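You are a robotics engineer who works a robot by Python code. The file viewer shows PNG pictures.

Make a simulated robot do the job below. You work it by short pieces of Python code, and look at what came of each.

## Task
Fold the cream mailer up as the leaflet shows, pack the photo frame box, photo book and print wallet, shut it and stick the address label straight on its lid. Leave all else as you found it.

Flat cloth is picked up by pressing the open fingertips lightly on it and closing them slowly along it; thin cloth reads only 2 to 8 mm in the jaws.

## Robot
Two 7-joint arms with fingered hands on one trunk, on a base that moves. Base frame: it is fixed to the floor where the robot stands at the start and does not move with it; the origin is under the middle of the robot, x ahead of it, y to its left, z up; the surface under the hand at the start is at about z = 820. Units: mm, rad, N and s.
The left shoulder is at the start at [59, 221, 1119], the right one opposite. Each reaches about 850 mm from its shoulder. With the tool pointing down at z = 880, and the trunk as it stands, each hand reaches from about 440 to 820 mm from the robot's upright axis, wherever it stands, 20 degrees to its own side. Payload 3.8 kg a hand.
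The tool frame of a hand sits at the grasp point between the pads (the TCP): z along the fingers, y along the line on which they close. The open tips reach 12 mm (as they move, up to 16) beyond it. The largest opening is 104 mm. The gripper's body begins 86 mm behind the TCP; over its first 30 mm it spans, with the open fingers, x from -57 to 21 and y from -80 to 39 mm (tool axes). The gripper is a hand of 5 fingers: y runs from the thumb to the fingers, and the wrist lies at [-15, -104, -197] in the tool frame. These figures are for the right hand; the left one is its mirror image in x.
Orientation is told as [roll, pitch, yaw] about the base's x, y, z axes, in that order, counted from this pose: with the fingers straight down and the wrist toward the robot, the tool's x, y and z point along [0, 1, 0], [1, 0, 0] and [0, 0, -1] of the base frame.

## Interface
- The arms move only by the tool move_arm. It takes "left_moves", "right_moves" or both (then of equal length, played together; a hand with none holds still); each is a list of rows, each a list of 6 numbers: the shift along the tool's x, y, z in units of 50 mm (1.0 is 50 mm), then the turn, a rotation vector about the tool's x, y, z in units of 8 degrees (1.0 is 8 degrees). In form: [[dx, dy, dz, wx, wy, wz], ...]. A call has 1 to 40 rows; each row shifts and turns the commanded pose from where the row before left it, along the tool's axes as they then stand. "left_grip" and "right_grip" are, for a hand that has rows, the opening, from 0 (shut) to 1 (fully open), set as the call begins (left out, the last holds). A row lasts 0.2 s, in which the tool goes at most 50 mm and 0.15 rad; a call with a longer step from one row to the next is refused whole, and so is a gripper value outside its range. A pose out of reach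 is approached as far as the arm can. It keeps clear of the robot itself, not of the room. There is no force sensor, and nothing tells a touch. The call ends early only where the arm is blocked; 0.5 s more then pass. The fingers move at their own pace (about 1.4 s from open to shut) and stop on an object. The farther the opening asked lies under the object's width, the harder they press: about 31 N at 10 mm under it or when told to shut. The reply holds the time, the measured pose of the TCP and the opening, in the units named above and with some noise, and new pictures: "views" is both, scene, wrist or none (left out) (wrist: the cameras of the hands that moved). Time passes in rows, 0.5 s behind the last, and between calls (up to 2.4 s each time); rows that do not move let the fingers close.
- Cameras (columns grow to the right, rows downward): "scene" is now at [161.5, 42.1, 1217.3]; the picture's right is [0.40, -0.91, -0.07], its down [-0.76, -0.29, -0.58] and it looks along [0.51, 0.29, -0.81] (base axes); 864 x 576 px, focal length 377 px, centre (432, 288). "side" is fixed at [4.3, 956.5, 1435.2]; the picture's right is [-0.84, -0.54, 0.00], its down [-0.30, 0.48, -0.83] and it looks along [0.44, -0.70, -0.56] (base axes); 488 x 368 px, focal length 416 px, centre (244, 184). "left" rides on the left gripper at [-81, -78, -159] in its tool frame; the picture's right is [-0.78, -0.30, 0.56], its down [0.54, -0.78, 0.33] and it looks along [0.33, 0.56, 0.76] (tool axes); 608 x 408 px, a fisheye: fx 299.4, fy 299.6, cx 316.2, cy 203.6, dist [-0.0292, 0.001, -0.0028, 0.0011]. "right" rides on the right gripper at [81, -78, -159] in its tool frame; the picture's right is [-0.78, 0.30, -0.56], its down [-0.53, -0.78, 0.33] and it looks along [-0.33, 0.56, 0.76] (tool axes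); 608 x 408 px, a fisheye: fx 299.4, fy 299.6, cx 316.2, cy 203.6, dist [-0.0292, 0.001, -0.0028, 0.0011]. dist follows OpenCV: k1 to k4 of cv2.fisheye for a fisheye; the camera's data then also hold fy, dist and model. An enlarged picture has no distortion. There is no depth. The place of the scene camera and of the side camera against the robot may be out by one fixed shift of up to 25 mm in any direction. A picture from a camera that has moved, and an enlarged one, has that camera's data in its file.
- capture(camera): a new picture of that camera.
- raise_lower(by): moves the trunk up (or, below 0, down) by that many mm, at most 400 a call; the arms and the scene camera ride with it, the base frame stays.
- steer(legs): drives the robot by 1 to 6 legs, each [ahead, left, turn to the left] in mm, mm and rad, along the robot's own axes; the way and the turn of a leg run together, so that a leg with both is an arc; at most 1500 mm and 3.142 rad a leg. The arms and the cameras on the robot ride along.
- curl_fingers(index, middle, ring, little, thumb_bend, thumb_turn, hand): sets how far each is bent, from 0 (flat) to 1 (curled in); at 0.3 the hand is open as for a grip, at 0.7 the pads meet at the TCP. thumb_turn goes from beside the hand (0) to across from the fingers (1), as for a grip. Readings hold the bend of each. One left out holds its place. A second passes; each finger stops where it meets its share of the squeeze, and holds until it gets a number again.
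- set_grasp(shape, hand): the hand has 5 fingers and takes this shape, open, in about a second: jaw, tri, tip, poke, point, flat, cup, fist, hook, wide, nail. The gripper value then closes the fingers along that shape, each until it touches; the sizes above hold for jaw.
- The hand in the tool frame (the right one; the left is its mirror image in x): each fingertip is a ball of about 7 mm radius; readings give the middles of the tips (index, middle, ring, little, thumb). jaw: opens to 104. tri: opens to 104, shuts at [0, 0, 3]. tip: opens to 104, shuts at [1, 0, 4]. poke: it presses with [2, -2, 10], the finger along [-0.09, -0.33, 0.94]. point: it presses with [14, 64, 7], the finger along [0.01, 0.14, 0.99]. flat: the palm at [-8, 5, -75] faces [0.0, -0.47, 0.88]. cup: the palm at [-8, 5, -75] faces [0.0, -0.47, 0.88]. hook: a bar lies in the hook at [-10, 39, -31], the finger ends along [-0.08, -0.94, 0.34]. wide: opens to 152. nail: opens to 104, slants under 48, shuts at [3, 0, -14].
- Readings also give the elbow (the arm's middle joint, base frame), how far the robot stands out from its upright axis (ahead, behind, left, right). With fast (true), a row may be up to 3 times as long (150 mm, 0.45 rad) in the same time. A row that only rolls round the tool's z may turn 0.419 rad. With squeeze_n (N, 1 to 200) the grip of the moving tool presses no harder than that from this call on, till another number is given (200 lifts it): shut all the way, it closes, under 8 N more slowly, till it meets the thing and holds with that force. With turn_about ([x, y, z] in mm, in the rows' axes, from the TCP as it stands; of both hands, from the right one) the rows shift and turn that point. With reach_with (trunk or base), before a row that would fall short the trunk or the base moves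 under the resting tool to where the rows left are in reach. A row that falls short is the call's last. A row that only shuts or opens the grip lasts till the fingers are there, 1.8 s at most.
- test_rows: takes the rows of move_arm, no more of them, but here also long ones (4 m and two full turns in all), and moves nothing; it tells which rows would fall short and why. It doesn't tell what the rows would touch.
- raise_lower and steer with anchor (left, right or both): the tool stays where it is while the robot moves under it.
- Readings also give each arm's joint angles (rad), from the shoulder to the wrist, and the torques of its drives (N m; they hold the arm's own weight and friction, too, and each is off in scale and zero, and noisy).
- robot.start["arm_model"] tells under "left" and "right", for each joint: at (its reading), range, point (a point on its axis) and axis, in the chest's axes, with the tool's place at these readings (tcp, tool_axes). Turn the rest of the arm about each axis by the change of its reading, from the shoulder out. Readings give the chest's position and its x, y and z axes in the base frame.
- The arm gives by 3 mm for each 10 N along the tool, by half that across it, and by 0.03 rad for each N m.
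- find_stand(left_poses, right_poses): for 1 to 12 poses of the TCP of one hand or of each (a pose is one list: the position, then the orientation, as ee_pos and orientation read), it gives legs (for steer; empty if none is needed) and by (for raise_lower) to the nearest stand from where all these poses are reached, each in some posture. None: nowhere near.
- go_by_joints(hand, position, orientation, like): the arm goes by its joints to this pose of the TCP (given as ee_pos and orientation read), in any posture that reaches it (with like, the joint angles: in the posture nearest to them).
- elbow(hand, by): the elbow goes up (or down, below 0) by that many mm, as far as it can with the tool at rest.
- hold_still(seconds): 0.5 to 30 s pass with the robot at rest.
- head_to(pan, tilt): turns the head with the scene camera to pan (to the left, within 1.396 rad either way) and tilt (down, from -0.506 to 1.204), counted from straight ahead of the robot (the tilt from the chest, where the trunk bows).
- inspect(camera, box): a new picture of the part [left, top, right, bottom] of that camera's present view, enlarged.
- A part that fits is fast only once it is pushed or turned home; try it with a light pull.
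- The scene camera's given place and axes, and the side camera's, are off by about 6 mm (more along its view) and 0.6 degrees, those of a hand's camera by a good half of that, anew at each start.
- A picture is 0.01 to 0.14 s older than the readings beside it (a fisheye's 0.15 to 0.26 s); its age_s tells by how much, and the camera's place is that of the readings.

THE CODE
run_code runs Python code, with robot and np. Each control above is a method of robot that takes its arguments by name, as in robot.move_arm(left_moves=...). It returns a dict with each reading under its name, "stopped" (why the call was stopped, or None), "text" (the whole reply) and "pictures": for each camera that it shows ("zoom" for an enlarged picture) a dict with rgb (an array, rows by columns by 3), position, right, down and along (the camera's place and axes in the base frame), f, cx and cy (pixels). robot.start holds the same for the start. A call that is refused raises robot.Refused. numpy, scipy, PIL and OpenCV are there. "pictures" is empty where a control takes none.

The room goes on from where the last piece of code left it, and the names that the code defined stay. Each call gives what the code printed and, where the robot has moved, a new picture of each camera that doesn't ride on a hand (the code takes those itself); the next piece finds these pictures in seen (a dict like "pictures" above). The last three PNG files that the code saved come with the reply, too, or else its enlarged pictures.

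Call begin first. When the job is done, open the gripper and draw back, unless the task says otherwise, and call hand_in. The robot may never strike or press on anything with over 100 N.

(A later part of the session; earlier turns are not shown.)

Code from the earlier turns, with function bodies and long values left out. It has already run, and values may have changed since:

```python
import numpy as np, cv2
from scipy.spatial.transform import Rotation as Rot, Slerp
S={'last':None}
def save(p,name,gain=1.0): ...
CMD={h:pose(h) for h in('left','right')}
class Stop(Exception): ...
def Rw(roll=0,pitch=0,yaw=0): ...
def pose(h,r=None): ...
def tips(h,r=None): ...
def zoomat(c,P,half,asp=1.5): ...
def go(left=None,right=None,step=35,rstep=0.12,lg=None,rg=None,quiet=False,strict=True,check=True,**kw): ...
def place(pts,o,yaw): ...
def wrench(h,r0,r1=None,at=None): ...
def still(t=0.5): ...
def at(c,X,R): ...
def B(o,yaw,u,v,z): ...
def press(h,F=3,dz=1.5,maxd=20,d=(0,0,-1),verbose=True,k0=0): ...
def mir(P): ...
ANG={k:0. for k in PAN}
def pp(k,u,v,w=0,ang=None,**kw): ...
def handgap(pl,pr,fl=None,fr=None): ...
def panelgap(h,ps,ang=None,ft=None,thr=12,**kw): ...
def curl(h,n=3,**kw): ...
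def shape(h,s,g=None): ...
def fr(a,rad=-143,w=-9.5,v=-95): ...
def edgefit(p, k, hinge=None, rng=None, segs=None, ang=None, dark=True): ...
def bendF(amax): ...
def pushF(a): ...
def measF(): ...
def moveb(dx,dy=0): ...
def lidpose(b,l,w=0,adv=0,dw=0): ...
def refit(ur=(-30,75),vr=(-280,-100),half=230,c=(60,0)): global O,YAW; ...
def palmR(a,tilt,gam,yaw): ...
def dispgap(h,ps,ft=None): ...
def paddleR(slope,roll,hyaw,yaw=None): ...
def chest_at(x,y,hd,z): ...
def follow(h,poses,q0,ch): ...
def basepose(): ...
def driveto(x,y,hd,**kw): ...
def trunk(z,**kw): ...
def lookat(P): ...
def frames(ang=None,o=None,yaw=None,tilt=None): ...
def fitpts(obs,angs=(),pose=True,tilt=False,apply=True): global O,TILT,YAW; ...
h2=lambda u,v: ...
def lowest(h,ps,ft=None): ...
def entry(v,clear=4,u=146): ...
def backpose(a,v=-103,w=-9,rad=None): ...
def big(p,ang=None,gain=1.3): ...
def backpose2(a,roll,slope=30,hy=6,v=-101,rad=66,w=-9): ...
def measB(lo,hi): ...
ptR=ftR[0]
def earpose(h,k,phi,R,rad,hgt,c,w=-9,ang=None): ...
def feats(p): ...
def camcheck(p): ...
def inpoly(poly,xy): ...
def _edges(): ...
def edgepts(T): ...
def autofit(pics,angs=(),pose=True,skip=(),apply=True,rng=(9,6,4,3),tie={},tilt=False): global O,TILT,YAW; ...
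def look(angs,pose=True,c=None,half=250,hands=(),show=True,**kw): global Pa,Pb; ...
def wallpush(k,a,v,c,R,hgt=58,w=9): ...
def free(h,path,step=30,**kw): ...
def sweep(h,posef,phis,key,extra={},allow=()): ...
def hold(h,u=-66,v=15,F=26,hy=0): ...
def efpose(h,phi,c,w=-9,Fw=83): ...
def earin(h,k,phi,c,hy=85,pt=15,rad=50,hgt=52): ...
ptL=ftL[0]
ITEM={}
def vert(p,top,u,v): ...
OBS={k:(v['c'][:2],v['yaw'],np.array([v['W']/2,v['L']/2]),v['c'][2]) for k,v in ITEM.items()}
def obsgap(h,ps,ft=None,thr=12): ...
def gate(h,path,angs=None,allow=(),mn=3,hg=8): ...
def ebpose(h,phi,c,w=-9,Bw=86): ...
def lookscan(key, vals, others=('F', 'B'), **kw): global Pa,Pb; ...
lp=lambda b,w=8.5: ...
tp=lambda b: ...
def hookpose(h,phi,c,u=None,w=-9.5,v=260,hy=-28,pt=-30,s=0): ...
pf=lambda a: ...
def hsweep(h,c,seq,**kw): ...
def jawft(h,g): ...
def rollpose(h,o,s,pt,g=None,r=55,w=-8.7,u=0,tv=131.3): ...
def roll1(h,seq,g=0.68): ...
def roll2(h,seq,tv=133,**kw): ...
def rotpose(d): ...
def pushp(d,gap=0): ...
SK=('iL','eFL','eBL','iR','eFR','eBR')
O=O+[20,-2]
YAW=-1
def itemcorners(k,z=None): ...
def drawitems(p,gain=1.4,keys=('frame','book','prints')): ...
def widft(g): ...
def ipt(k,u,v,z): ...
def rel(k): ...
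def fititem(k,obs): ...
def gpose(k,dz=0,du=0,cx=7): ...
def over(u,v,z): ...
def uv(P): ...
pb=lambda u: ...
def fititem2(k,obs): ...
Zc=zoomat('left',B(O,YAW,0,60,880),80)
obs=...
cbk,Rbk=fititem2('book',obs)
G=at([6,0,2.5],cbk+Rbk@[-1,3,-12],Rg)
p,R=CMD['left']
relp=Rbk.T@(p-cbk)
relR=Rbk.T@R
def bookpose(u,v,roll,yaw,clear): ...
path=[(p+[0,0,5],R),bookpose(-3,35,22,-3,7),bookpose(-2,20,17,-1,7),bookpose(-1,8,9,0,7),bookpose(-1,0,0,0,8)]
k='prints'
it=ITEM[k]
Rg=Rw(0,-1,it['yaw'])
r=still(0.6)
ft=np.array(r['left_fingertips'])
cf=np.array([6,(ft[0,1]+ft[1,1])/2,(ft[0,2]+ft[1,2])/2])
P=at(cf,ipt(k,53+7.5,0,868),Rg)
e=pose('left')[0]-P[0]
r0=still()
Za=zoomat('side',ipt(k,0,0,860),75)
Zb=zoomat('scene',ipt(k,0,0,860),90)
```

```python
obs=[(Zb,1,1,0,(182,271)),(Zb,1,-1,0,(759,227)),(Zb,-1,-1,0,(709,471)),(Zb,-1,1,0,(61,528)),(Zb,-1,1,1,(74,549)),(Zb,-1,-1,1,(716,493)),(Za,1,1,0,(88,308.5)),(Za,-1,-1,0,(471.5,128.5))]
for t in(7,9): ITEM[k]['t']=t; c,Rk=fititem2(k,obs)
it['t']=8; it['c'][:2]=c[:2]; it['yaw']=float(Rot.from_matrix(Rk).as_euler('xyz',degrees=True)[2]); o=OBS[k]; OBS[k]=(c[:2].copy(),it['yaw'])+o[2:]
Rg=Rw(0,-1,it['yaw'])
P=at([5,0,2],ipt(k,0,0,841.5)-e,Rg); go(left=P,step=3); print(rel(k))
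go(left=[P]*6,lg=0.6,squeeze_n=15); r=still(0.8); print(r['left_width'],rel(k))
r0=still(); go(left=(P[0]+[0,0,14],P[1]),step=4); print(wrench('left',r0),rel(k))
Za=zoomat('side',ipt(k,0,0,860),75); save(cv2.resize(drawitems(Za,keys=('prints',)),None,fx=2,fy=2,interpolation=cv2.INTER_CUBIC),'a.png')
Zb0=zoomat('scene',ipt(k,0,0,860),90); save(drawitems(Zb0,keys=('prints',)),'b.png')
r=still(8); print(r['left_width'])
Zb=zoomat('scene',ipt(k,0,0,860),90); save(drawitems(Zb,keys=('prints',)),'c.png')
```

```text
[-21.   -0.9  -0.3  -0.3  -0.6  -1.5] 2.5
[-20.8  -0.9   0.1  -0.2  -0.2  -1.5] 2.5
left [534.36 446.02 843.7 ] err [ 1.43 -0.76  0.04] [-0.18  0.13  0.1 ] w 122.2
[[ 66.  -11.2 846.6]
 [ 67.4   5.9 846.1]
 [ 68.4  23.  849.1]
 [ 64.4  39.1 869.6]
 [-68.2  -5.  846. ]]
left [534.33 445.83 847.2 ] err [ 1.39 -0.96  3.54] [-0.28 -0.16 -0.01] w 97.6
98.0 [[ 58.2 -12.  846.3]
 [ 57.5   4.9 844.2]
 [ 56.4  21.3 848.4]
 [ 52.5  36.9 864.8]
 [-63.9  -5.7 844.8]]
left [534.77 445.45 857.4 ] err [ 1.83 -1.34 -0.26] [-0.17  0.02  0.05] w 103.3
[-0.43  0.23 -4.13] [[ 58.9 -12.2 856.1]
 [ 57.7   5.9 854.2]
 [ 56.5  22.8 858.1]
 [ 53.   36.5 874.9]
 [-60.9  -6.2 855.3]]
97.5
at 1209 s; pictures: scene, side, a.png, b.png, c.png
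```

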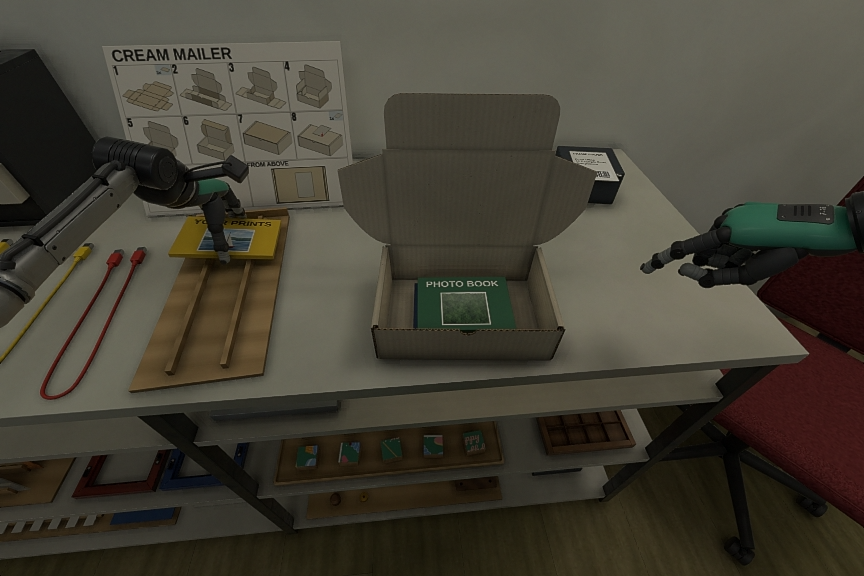

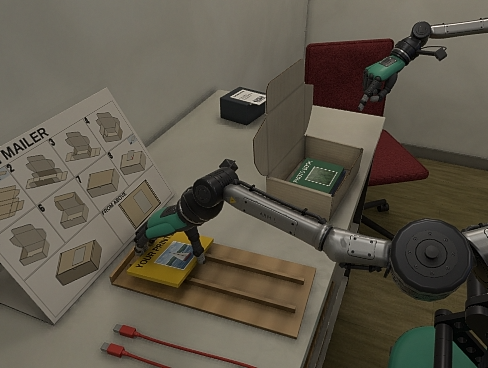

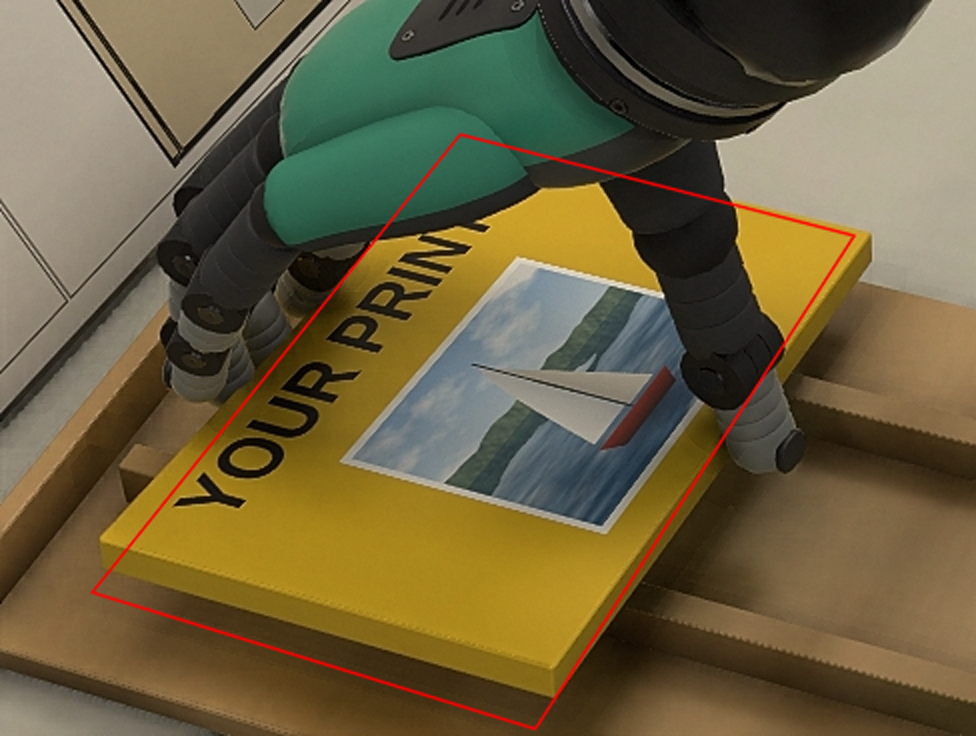

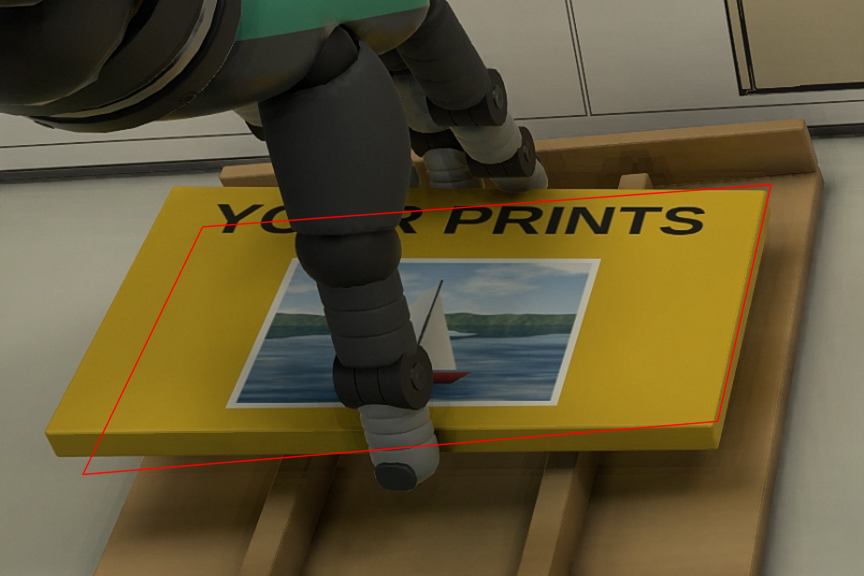

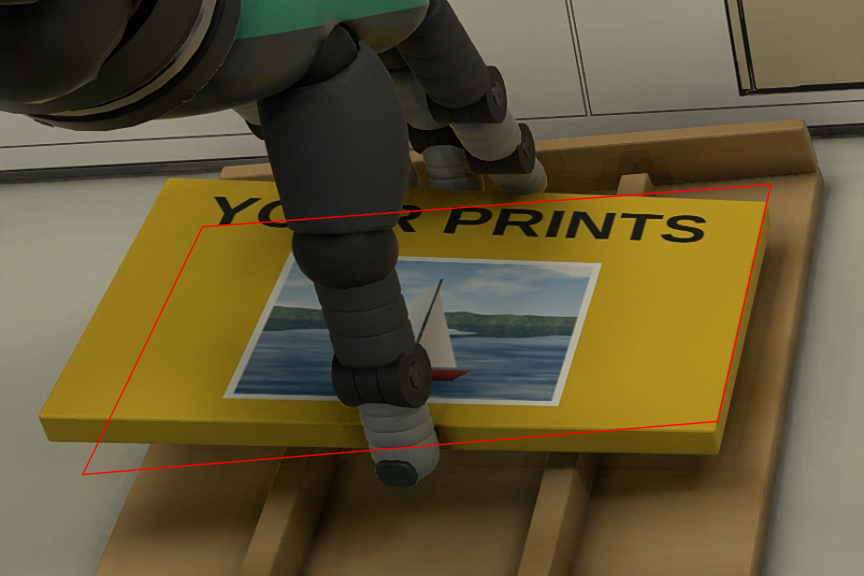

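```python
go(left=(P[0]+[0,0,6],P[1]),step=3)
go(left=[CMD['left']]*5,lg=0.79,squeeze_n=200); still(0.5)
Za=zoomat('side',ipt(k,0,0,860),75); save(cv2.resize(drawitems(Za,keys=('prints',)),None,fx=2,fy=2,interpolation=cv2.INTER_CUBIC),'a.png')
Zb=zoomat('scene',ipt(k,0,0,860),90); save(drawitems(Zb,keys=('prints',)),'b.png'); print(rel(k))
```

```text
left [535.25 445.26 851.8 ] err [ 2.31 -1.52  2.14] [-0.28 -0.04  0.04] w 98.3
left [536.52 446.16 850.5 ] err [ 3.58 -0.62  0.84] [-0.23  0.02  0.1 ] w 119.5
[[ 68.  -11.3 853.6]
 [ 68.1   6.1 852.6]
 [ 69.4  22.4 855.7]
 [ 65.9  37.7 874.7]
 [-66.6  -5.8 852. ]]
at 1213 s; pictures: scene, side, a.png, b.png
```

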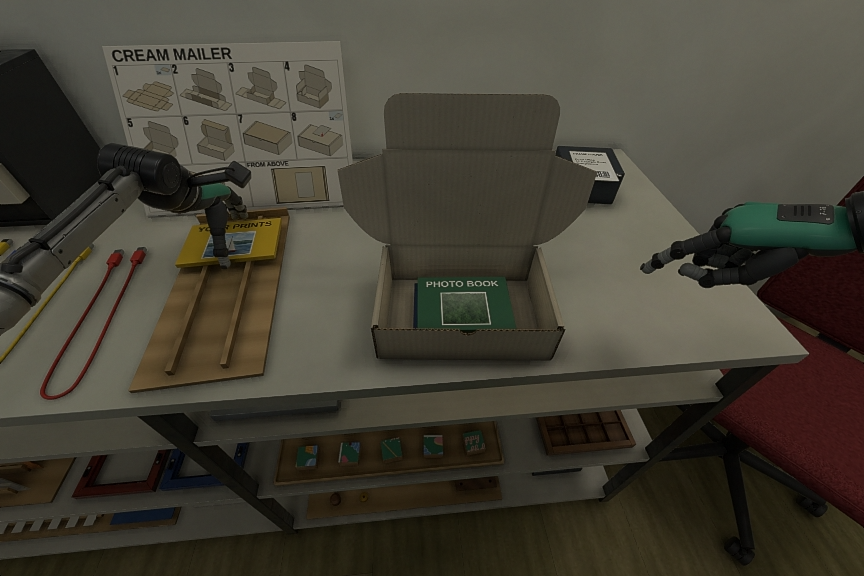

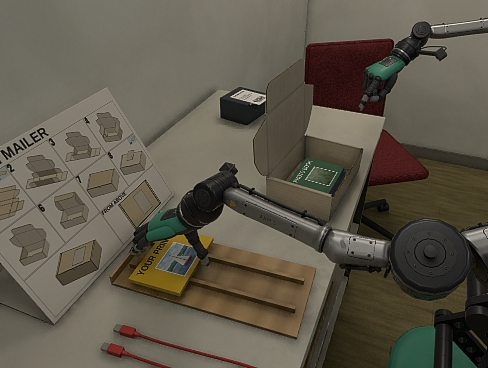

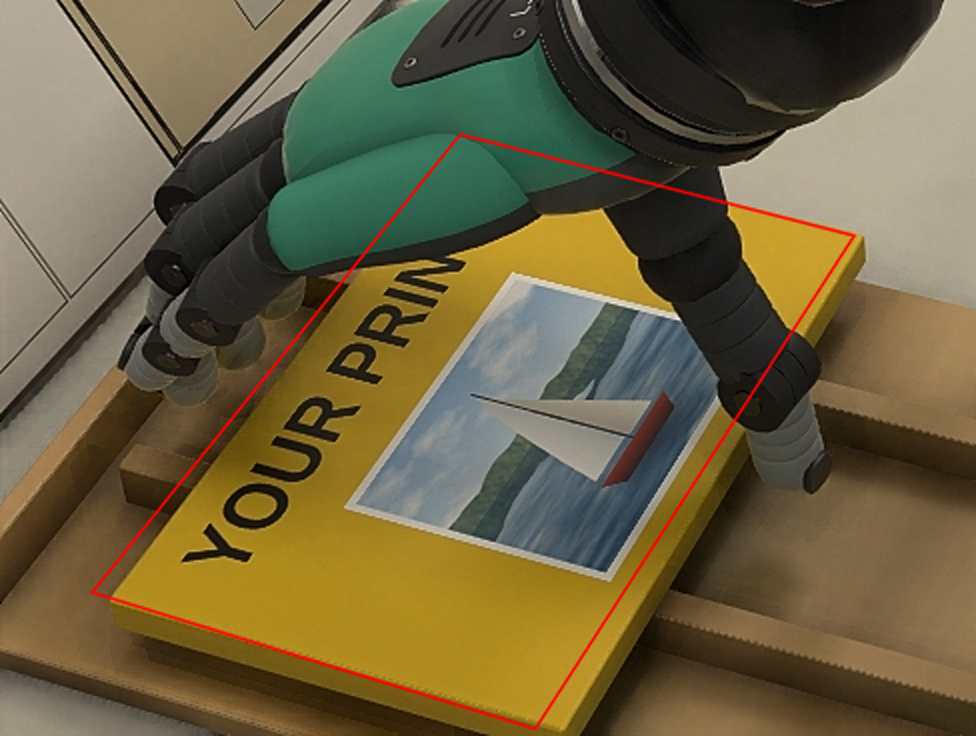

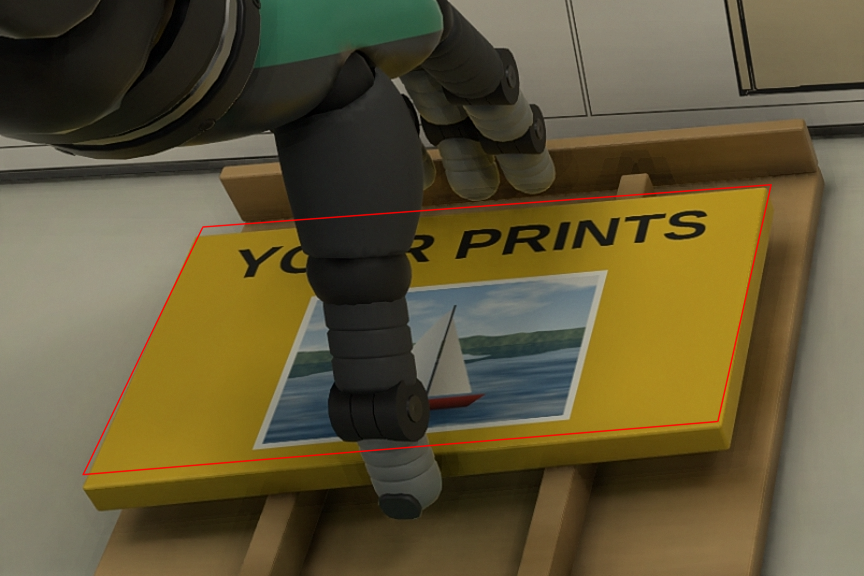

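```python
it['c'][:2]+=place((-3.5,-1.5),(0,0),it['yaw']); it['yaw']+=1.2; o=OBS[k]; OBS[k]=(it['c'][:2].copy(),it['yaw'])+o[2:]
Rg=Rw(0,-1,it['yaw'])
P=at([8,0,2],ipt(k,0,0,837.5)-e,Rg); go(left=P,step=3); print(rel(k))
go(left=[P]*6,lg=0.6,squeeze_n=15); r=still(0.8); print(r['left_width'],rel(k))
r0=still(); go(left=(P[0]+[0,0,16],P[1]),step=4); print(wrench('left',r0),rel(k))
Za=zoomat('side',ipt(k,0,0,860),75); save(cv2.resize(drawitems(Za,keys=('prints',)),None,fx=2,fy=2,interpolation=cv2.INTER_CUBIC),'a.png')
Zb0=zoomat('scene',ipt(k,0,0,860),90); save(drawitems(Zb0,keys=('prints',)),'b.png')
r=still(10); print(r['left_width'])
Zb=zoomat('scene',ipt(k,0,0,860),90); save(drawitems(Zb,keys=('prints',)),'c.png')
```

```text
left [531.35 441.47 839.8 ] err [ 1.55 -0.68  0.14] [ 0.28  0.1  -0.  ] w 119.5
[[ 66.  -14.5 842.8]
 [ 66.1   2.9 842. ]
 [ 67.4  19.2 845.3]
 [ 62.6  34.8 865.3]
 [-68.6  -8.8 841.5]]
left [531.11 440.09 840.6 ] err [ 1.31 -2.06  0.94] [0.46 0.05 0.  ] w 108.6
108.6 [[ 61.1 -15.6 840.8]
 [ 60.8   1.1 839.7]
 [ 59.8  18.3 842.6]
 [ 53.9  33.7 860. ]
 [-60.1 -10.  838.3]]
left [531.82 443.01 854.8 ] err [ 2.02  0.86 -0.86] [ 0.33  0.22 -0.06] w 108.6
[ 0.29  0.49 -2.92] [[ 62.  -12.8 854.8]
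 [ 61.7   3.9 853.7]
 [ 60.5  20.3 856.5]
 [ 54.9  36.6 873.9]
 [-60.7  -4.7 853.3]]
107.4
at 1228 s; pictures: scene, side, a.png, b.png, c.png
```

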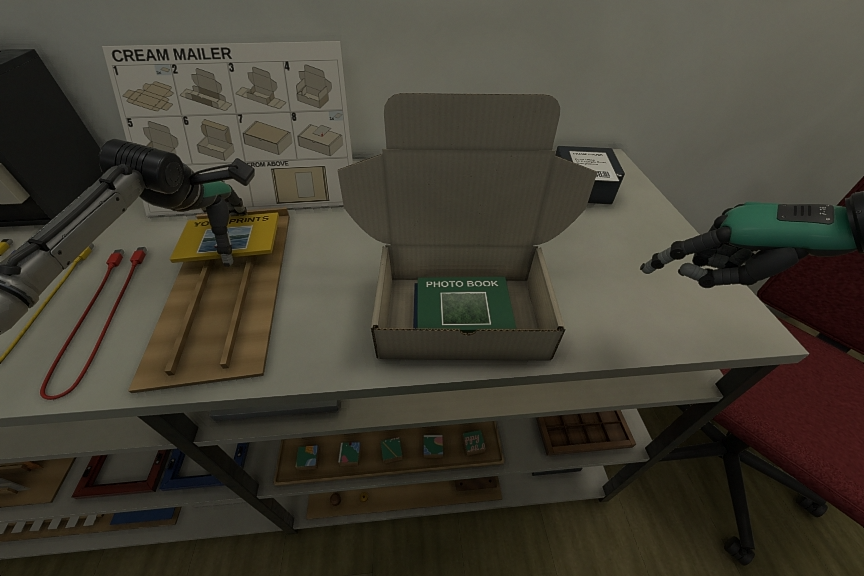

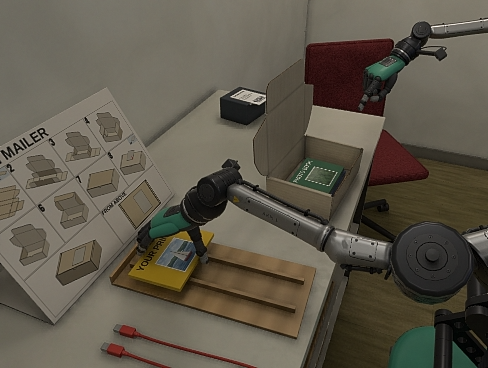

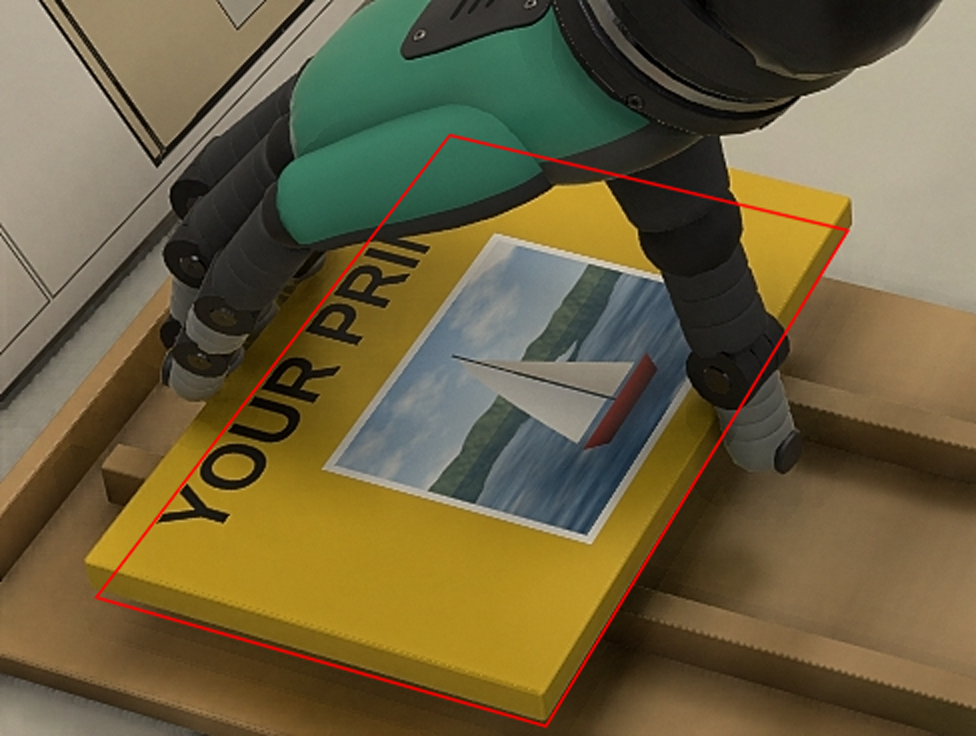

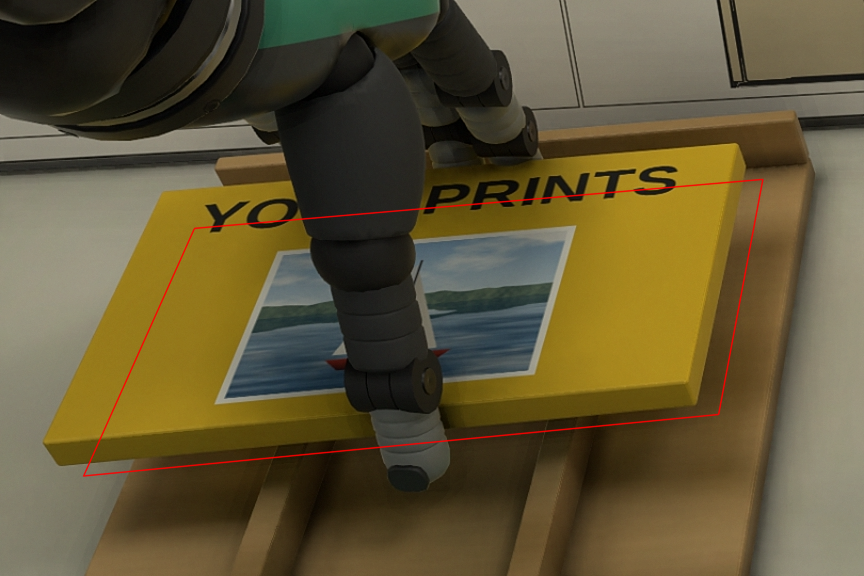

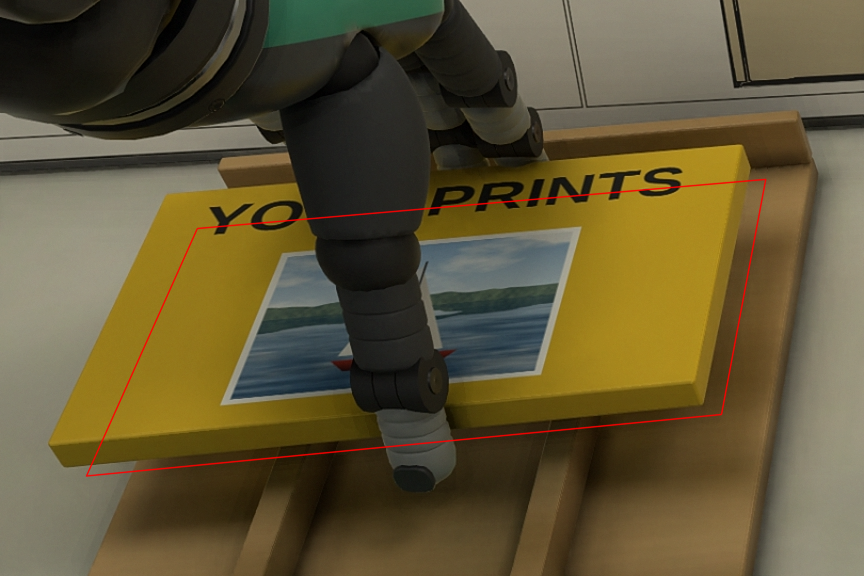

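```python
del OBS['prints']
def chk():
    w=S['last']['left_width']
    if w<101: raise Stop('grip changed %s'%w)
P=CMD['left']; Rb=Rw(0,-1,YAW)
go(left=[(P[0]+[-5,0,22],P[1]),(np.array([420,425,880.]),P[1])],step=12); chk()
go(left=[(np.array([345,340,895.]),Rb),(B(O,YAW,-20,235,928),Rb)],step=12); chk()
free('left',[(B(O,YAW,-20,130,928),Rb),(B(O,YAW,-12,-8,928),Rb),(B(O,YAW,-1,-8,925),Rb)],step=14); chk()
go(left=[(B(O,YAW,-1,-8,885),Rb),(B(O,YAW,-1,-8,866),Rb)],step=9); chk()
print(uv(tips('left')))
Za=zoomat('side',B(O,YAW,0,0,870),80); save(cv2.resize(Za['rgb'],None,fx=2,fy=2,interpolation=cv2.INTER_CUBIC),'a.png',1.5)
Zc=zoomat('left',B(O,YAW,0,-20,860),90); save(Zc,'c.png',1.4)
```

```text
left [422.07 424.31 880.  ] err [ 2.07 -0.69 -0.  ] [ 0.28  0.04 -0.  ] w 107.0
left [347.66 297.57 929.3 ] err [ 1.9 -1.5  1.3] [0.23 0.   0.1 ] w 106.7
left [345.2   55.09 923.5 ] err [ 4.   -0.28 -1.5 ] [0.23 0.   0.1 ] w 100.3
Traceback (most recent call last):
  File "code162", line 9, in <module>
    free('left',[(B(O,YAW,-20,130,928),Rb),(B(O,YAW,-12,-8,928),Rb),(B(O,YAW,-1,-8,925),Rb)],step=14); chk()
                                                                                                       ~~~^^
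  File "code162", line 5, in chk
    if w<101: raise Stop('grip changed %s'%w)
              ^^^^^^^^^^^^^^^^^^^^^^^^^^^^^^^
Stop: grip changed 100.3
at 1239 s; pictures: scene, side
```

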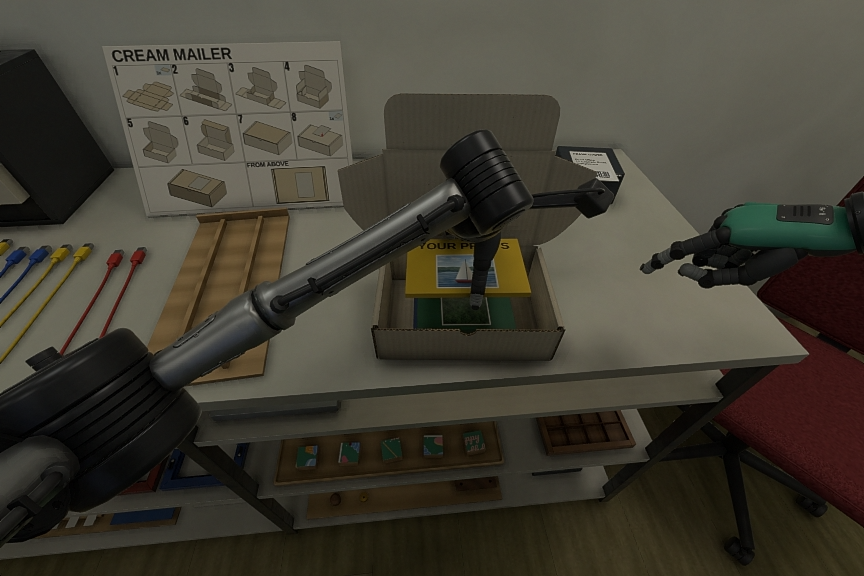

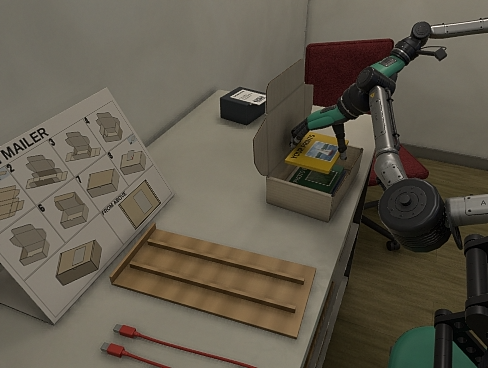

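```python
go(left=[(B(O,YAW,-3,-7,895),Rb),(B(O,YAW,-3,-7,866),Rb)],step=12)
print(uv(tips('left')))
press('left',3,dz=2,maxd=18)
P=(CMD['left'][0].copy(),CMD['left'][1]); P[0][2]=pose('left')[0][2]-0.5
go(left=[P]*4,lg=0.76,squeeze_n=200); r=still(0.6); print(r['left_width'],panelgap('left',pose('left'),thr=10))
go(left=[(P[0]+[0,0,30],P[1]),over(-4,-7,935),over(-20,60,945),over(-30,220,945)],step=14)
free('left',[(np.array([290,350,960.]),Rw(0,0,-25))])
look(('B','F'),skip=SK)
Zc=zoomat('left',B(O,YAW,0,0,860),110); save(Zc,'c.png',1.4)
```

```text
left [340.67  54.75 866.7 ] err [ 1.37 -1.81  0.7 ] [0.23 0.   0.1 ] w 100.3
[[ 60.5 -14.6 867.2]
 [ 58.7   3.  865.3]
 [ 59.   18.8 868. ]
 [ 53.2  34.8 885.9]
 [-61.   -8.6 864.6]]
left 2 tip [401.4   42.59 864.11] F [-1.01  0.34  1.06]
left 4 tip [401.84  42.81 861.91] F [-0.16 -0.05  0.2 ]
left 6 tip [402.49  43.62 859.31] F [-0.37  0.08  0.35]
left 8 tip [402.74  43.86 857.14] F [-0.11 -0.11  1.16]
left 10 tip [402.12  43.96 858.44] F [-2.34  0.77  5.07]
left [341.45  55.74 857.4 ] err [ 2.15 -0.83  0.2 ] [0.23 0.   0.22] w 120.2
115.0 {'F': (4.8, [0, -65, -2]), 'B': (2.4, [11, 71, -15]), 'lid': (6.5, [11, 68, -36])}
left [337.84 284.75 945.3 ] err [ 3.49 -0.36  0.3 ] [ 0.11 -0.1   0.16] w 115.0
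left [291.84 348.35 962.  ] err [ 1.84 -1.65  2.  ] [-0.18  0.02 -0.38] w 115.0
O [342.36  63.23] yaw -5.5 {'B': 86.8, 'F': 90.2}  n 228 med 0.29
at 1251 s; pictures: scene, side, a.png, b.png, c.png
```

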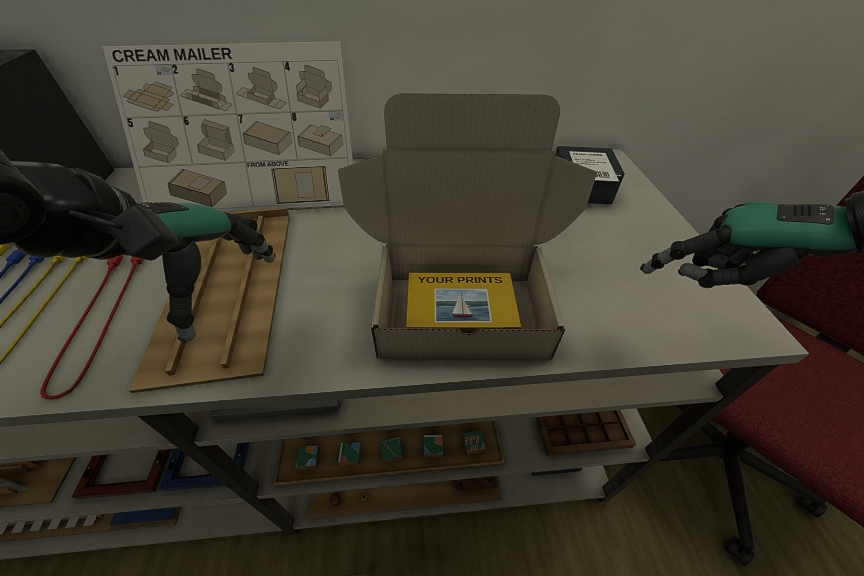

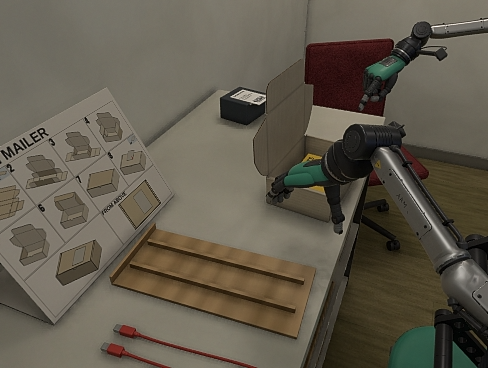

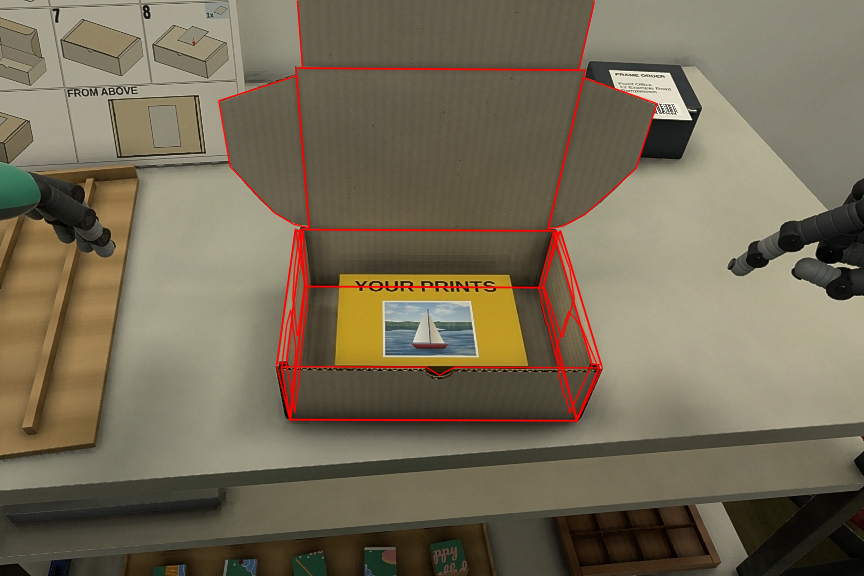

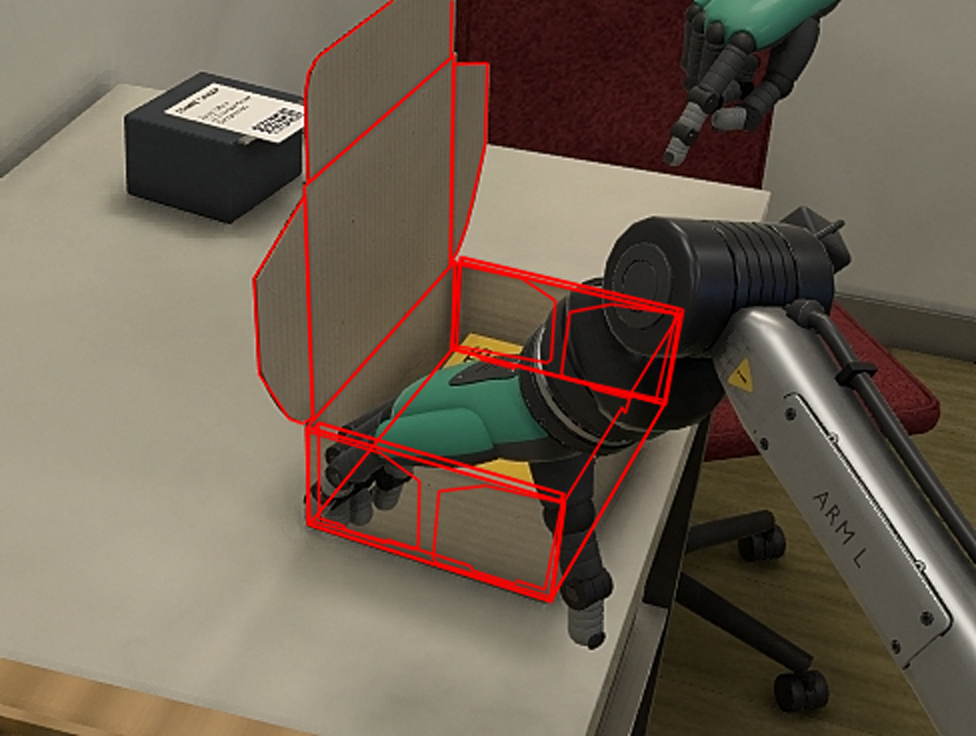

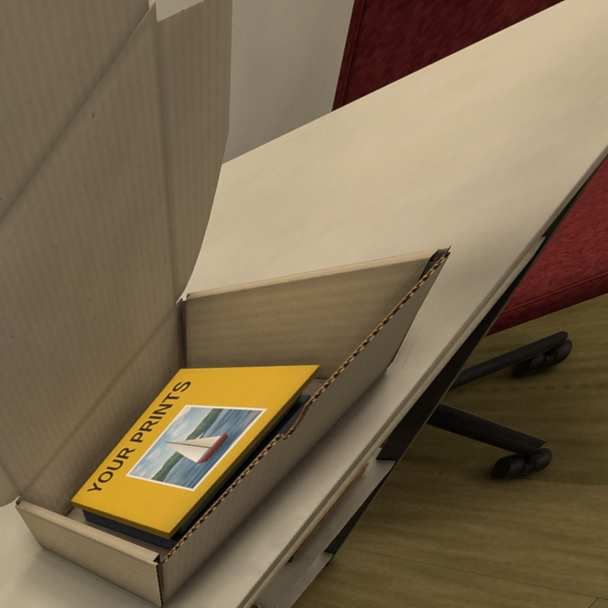

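```python
ANG['F']=87.5
ftL=shape('left','point'); ftR=np.array(S['last']['right_fingertips'])
LB={'B':85.5,'lid':-1.5}
def wingpose(h,om,c,w=-9,uf=252,d=50,an=LB):
    sg=1 if h=='left' else -1; k='wL' if h=='left' else 'wR'; f=lambda v:np.interp(om,[0,30,60,90,120],v)
    return at(c,pp(k,uf,sg*(112+d),w,{**an,k:om}),Rw(0,-f([22,22,22,22,22]),YAW-sg*f([90,90,85,75,65])))
def suppose(h,c,w=8.5,uf=262,v=15,an=LB,hy=30,pt=-45):
    sg=1 if h=='left' else -1
    return at(c,pp('lid',uf,sg*v,w,an),Rw(0,pt,YAW-sg*hy))
def tuckpose(h,ta,c,w=-9,r=48,v=88,an=LB):
    sg=1 if h=='left' else -1; f=lambda x:np.interp(ta,[0,50,100],x)
    return at(c,pp('tuck',305+r,sg*v,w,{**an,'tuck':ta}),Rw(0,-f([40,38,32]),YAW-sg*f([92,88,80])))
oms=[-10,0,30,60,90,116]; tas=[-10,0,30,60,80,96]
WL=[wingpose('left',a,ptL) for a in oms]; SR=suppose('right',ptR)
for a,q in zip(oms,WL): print(a,q[0].round(),panelgap('left',q,{**LB,'wL':max(a,0)},thr=8),round(handgap(q,SR)))
print(panelgap('right',SR,{**LB,'wL':116},thr=25))
WR=[wingpose('right',a,ptR) for a in oms]; SL=suppose('left',ptL,uf=245); TR=[tuckpose('right',a,ptR) for a in tas]
for a,q in zip(tas,TR): print(a,q[0].round(),panelgap('right',q,{**LB,'wL':78,'wR':78,'tuck':max(a,0)},thr=10),round(handgap(SL,q)),panelgap('left',SL,{**LB,'wL':78,'wR':78,'tuck':max(a,0)},thr=20))
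r=S['last']
def stands(L,Rr,xs,ys,hds,zs,top=8):
    out=[]
    for x in xs:
      for y in ys:
        for hd in hds:
          for z in zs:
            ch=chest_at(x,y,hd,z); a=follow('left',L,r['left_joint angles'],ch) if L else []; b=follow('right',Rr,r['right_joint angles'],ch) if Rr else []
            if all(k[0] for k in a+b): out.append((round(min(k[1] for k in a+b),2),x,y,hd,z))
    for o in sorted(out)[::-1][:top]: print(o)
stands(WL,[SR],(-190,-150,-120),(100,180,260),(-25,-10),(1200,1248))
print()
stands([SL],WR+TR,(-190,-150,-120),(50,-30,-110),(0,15),(1200,1248))
```

```text
left point [0.29, 1.0, 1.0, 1.0, 0.98, 0.87] [[-13.7, 61.9, -0.2], [9.8, -7.7, -57.4], [25.0, -9.9, -63.2], [37.0, -8.9, -67.4], [-18.6, 31.4, -26.8]]
-10 [489. 268. 968.] {'wL': (6.2, [-12, 61, -29])} 163
0 [480. 271. 969.] {'wL': (-2.3, [-12, 61, -29])} 164
30 [454. 271. 972.] {'wL': (0.0, [-14, 62, 0])} 161
60 [426. 260. 974.] {'wL': (0.4, [-14, 62, 0])} 149
90 [403. 239. 975.] {'wL': (0.6, [-14, 62, 0])} 128
116 [393. 216. 975.] {'wL': (0.7, [-14, 62, 0])} 106
{'lid': (0.5, [14, 63, 0])}
-10 [ 467.  -86. 1050.] {'tuck': (7.3, [13, 64, -16])} 134 {'lid': (-0.2, [-14, 62, 0]), 'wL': (2.8, [46, 18, -82])}
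0 [ 459.  -85. 1054.] {'tuck': (-0.9, [13, 64, -16])} 134 {'lid': (-0.2, [-14, 62, 0]), 'wL': (2.8, [46, 18, -82])}
30 [ 432.  -84. 1055.] {'tuck': (-0.4, [14, 63, 0])} 130 {'lid': (-0.2, [-14, 62, 0]), 'wL': (2.8, [46, 18, -82])}
60 [ 406.  -84. 1045.] {'tuck': (-0.4, [14, 63, 0])} 122 {'lid': (-0.2, [-14, 62, 0]), 'wL': (2.8, [46, 18, -82])}
80 [ 393.  -84. 1034.] {'tuck': (-0.3, [14, 63, 0])} 116 {'lid': (-0.2, [-14, 62, 0]), 'wL': (2.8, [46, 18, -82])}
96 [ 386.  -85. 1023.] {'tuck': (-0.1, [14, 63, 0])} 110 {'lid': (-0.2, [-14, 62, 0]), 'tuck': (10.6, [38, 22, -86]), 'wL': (2.8, [46, 18, -82])}
(np.float64(0.64), -120, 260, -10, 1248)
(np.float64(0.63), -150, 260, -25, 1248)
(np.float64(0.59), -150, 180, -25, 1248)
(np.float64(0.58), -190, 260, -25, 1248)
(np.float64(0.57), -190, 260, -25, 1200)
(np.float64(0.56), -150, 260, -10, 1200)
(np.float64(0.53), -120, 260, -10, 1200)
(np.float64(0.53), -120, 180, -10, 1248)

(np.float64(0.65), -150, -110, 0, 1200)
(np.float64(0.63), -120, -110, 0, 1248)
(np.float64(0.62), -150, -30, 0, 1248)
(np.float64(0.61), -150, -110, 0, 1248)
(np.float64(0.59), -120, -30, 0, 1248)
(np.float64(0.58), -190, -110, 15, 1200)
(np.float64(0.57), -150, -30, 0, 1200)
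(np.float64(0.57), -190, -110, 15, 1248)
at 1254 s; pictures: scene, side
```

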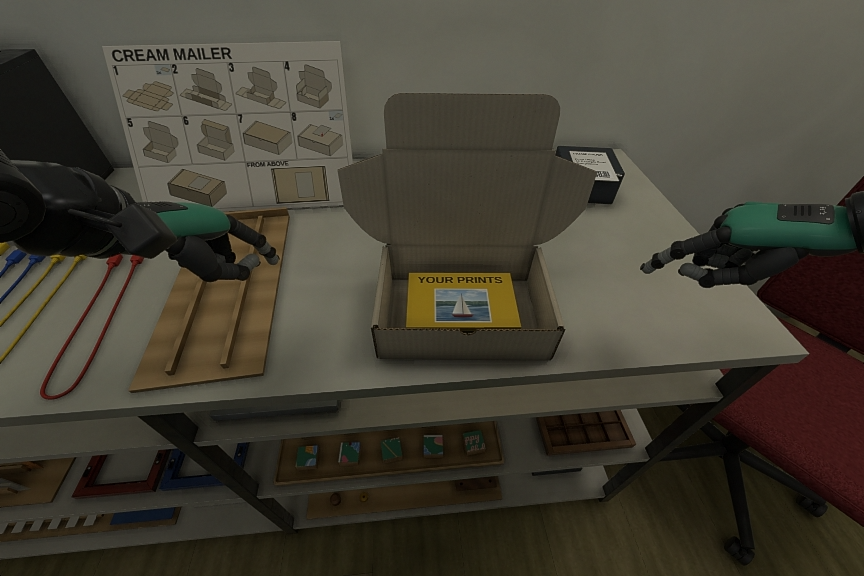

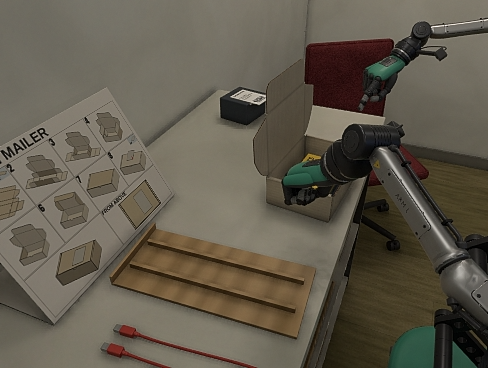

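```python
free('left',[(np.array([260,450,960.]),Rw(0,-15,-50))])
trunk(1225)
driveto(-160,240,-20)
lookat(B(O,YAW,50,40,960))
print(pose('left')[0],pose('right')[0])
look(('B','lid'),skip=SK,c=B(O,YAW,40,0,950),show=False)
SR=suppose('right',ptR); S0=suppose('right',ptR,w=40)
free('right',[(B(O,YAW,-90,-130,1010),Rw(0,-30,35)),S0,suppose('right',ptR,w=20)])
go(right=SR,step=3)
W0=wingpose('left',-16,ptL)
free('left',[(W0[0]+[-40,110,20],W0[1]),(W0[0]+[5,60,10],W0[1]),W0])
look(('B','lid','wL'),skip=SK,c=B(O,YAW,40,0,950))
```

```text
left [264.48 448.42 962.3 ] err [ 4.48 -1.58  2.3 ] [ 0.11 -0.06  0.18] w 0.0
chest [-197.61  152.73 1227.9 ] None
base [-159.08  243.02] -19.537860813961075 None
[ 363.56  369.52 1018.3 ] [ 136.75 -247.2  1008.2 ]
O [343.18  63.56] yaw -5.7 {'B': 86.3, 'lid': 0.4}  n 210 med 0.32
right [382.48  10.44 963.1 ] err [0.44 0.73 1.17] [ 0.07 -0.07 -0.1 ] w 0.1
right [395.57   8.7  960.8 ] err [2.16 0.12 0.07] [ 0.   -0.1  -0.01] w 96.1
left [495.69 262.12 969.7 ] err [ 1.08 -3.06  1.85] [-0.    0.   -0.06] w 0.0
O [347.04  63.66] yaw -5.9 {'B': 88.9, 'lid': -6.0, 'wL': 3.2}  n 215 med 0.47
at 1267 s; pictures: scene, side, a.png, b.png
```

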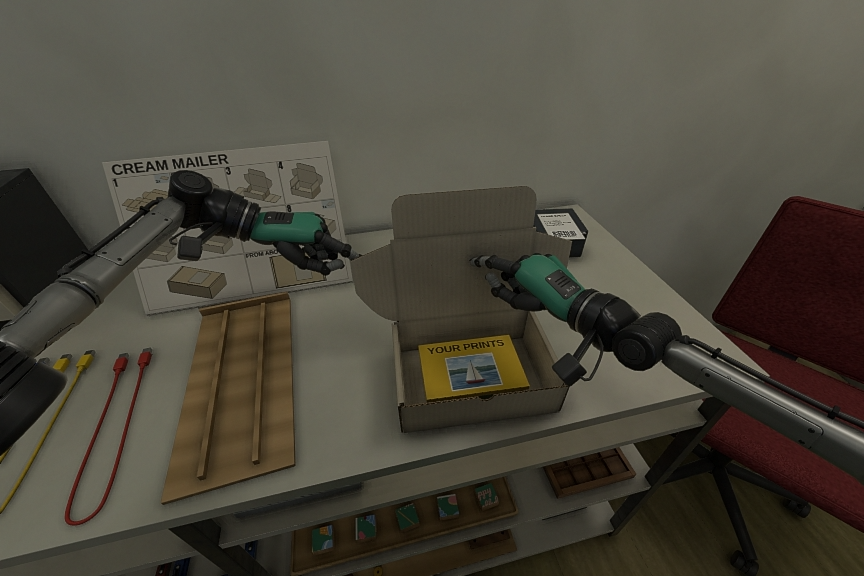

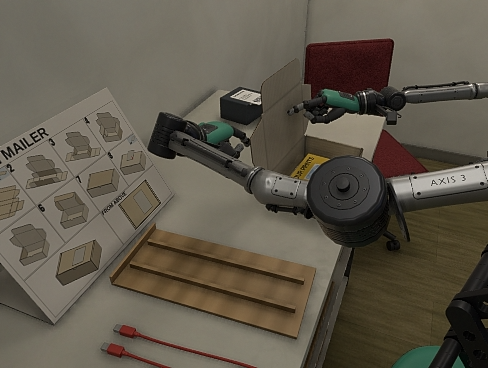

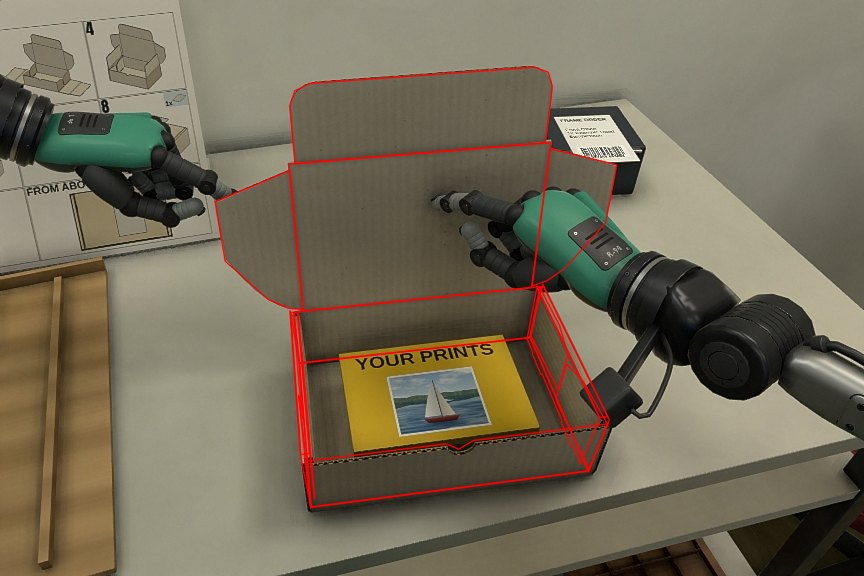

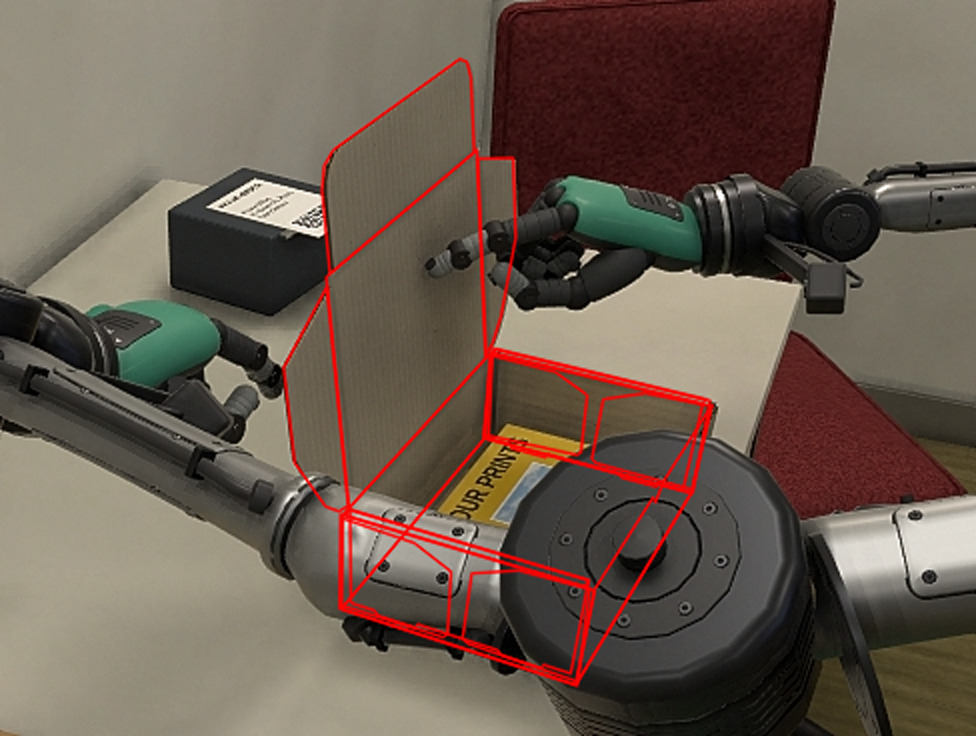

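```python
O=np.array([343.2,63.3]); YAW=-5.6; ANG.update(B=86,lid=-2,wL=0)
CW=B(O,YAW,40,0,950)
look(('B','lid','wL'),pose=False,skip=SK,c=CW,show=False)
LB={'B':ANG['B'],'lid':ANG['lid']}
pf=lambda a:wingpose('left',a,ptL,an=LB)
sweep('left',pf,[-8,0,10,20,30,45,60],'wL',LB)
ANG['wL']=58
look(('B','lid','wL'),pose=False,skip=SK,c=CW)
```

```text
O [343.2  63.3] yaw -5.6 {'B': 86.6, 'lid': -4.0, 'wL': 1.9}  n 197 med 0.37
wL 60 F [ 0.31 -1.94 -1.32] [-13.7, 63.4, 0.0]
O [343.2  63.3] yaw -5.6 {'B': 80.5, 'lid': 6.3, 'wL': 52.8}  n 48 med 0.58
at 1271 s; pictures: scene, side, a.png, b.png
```

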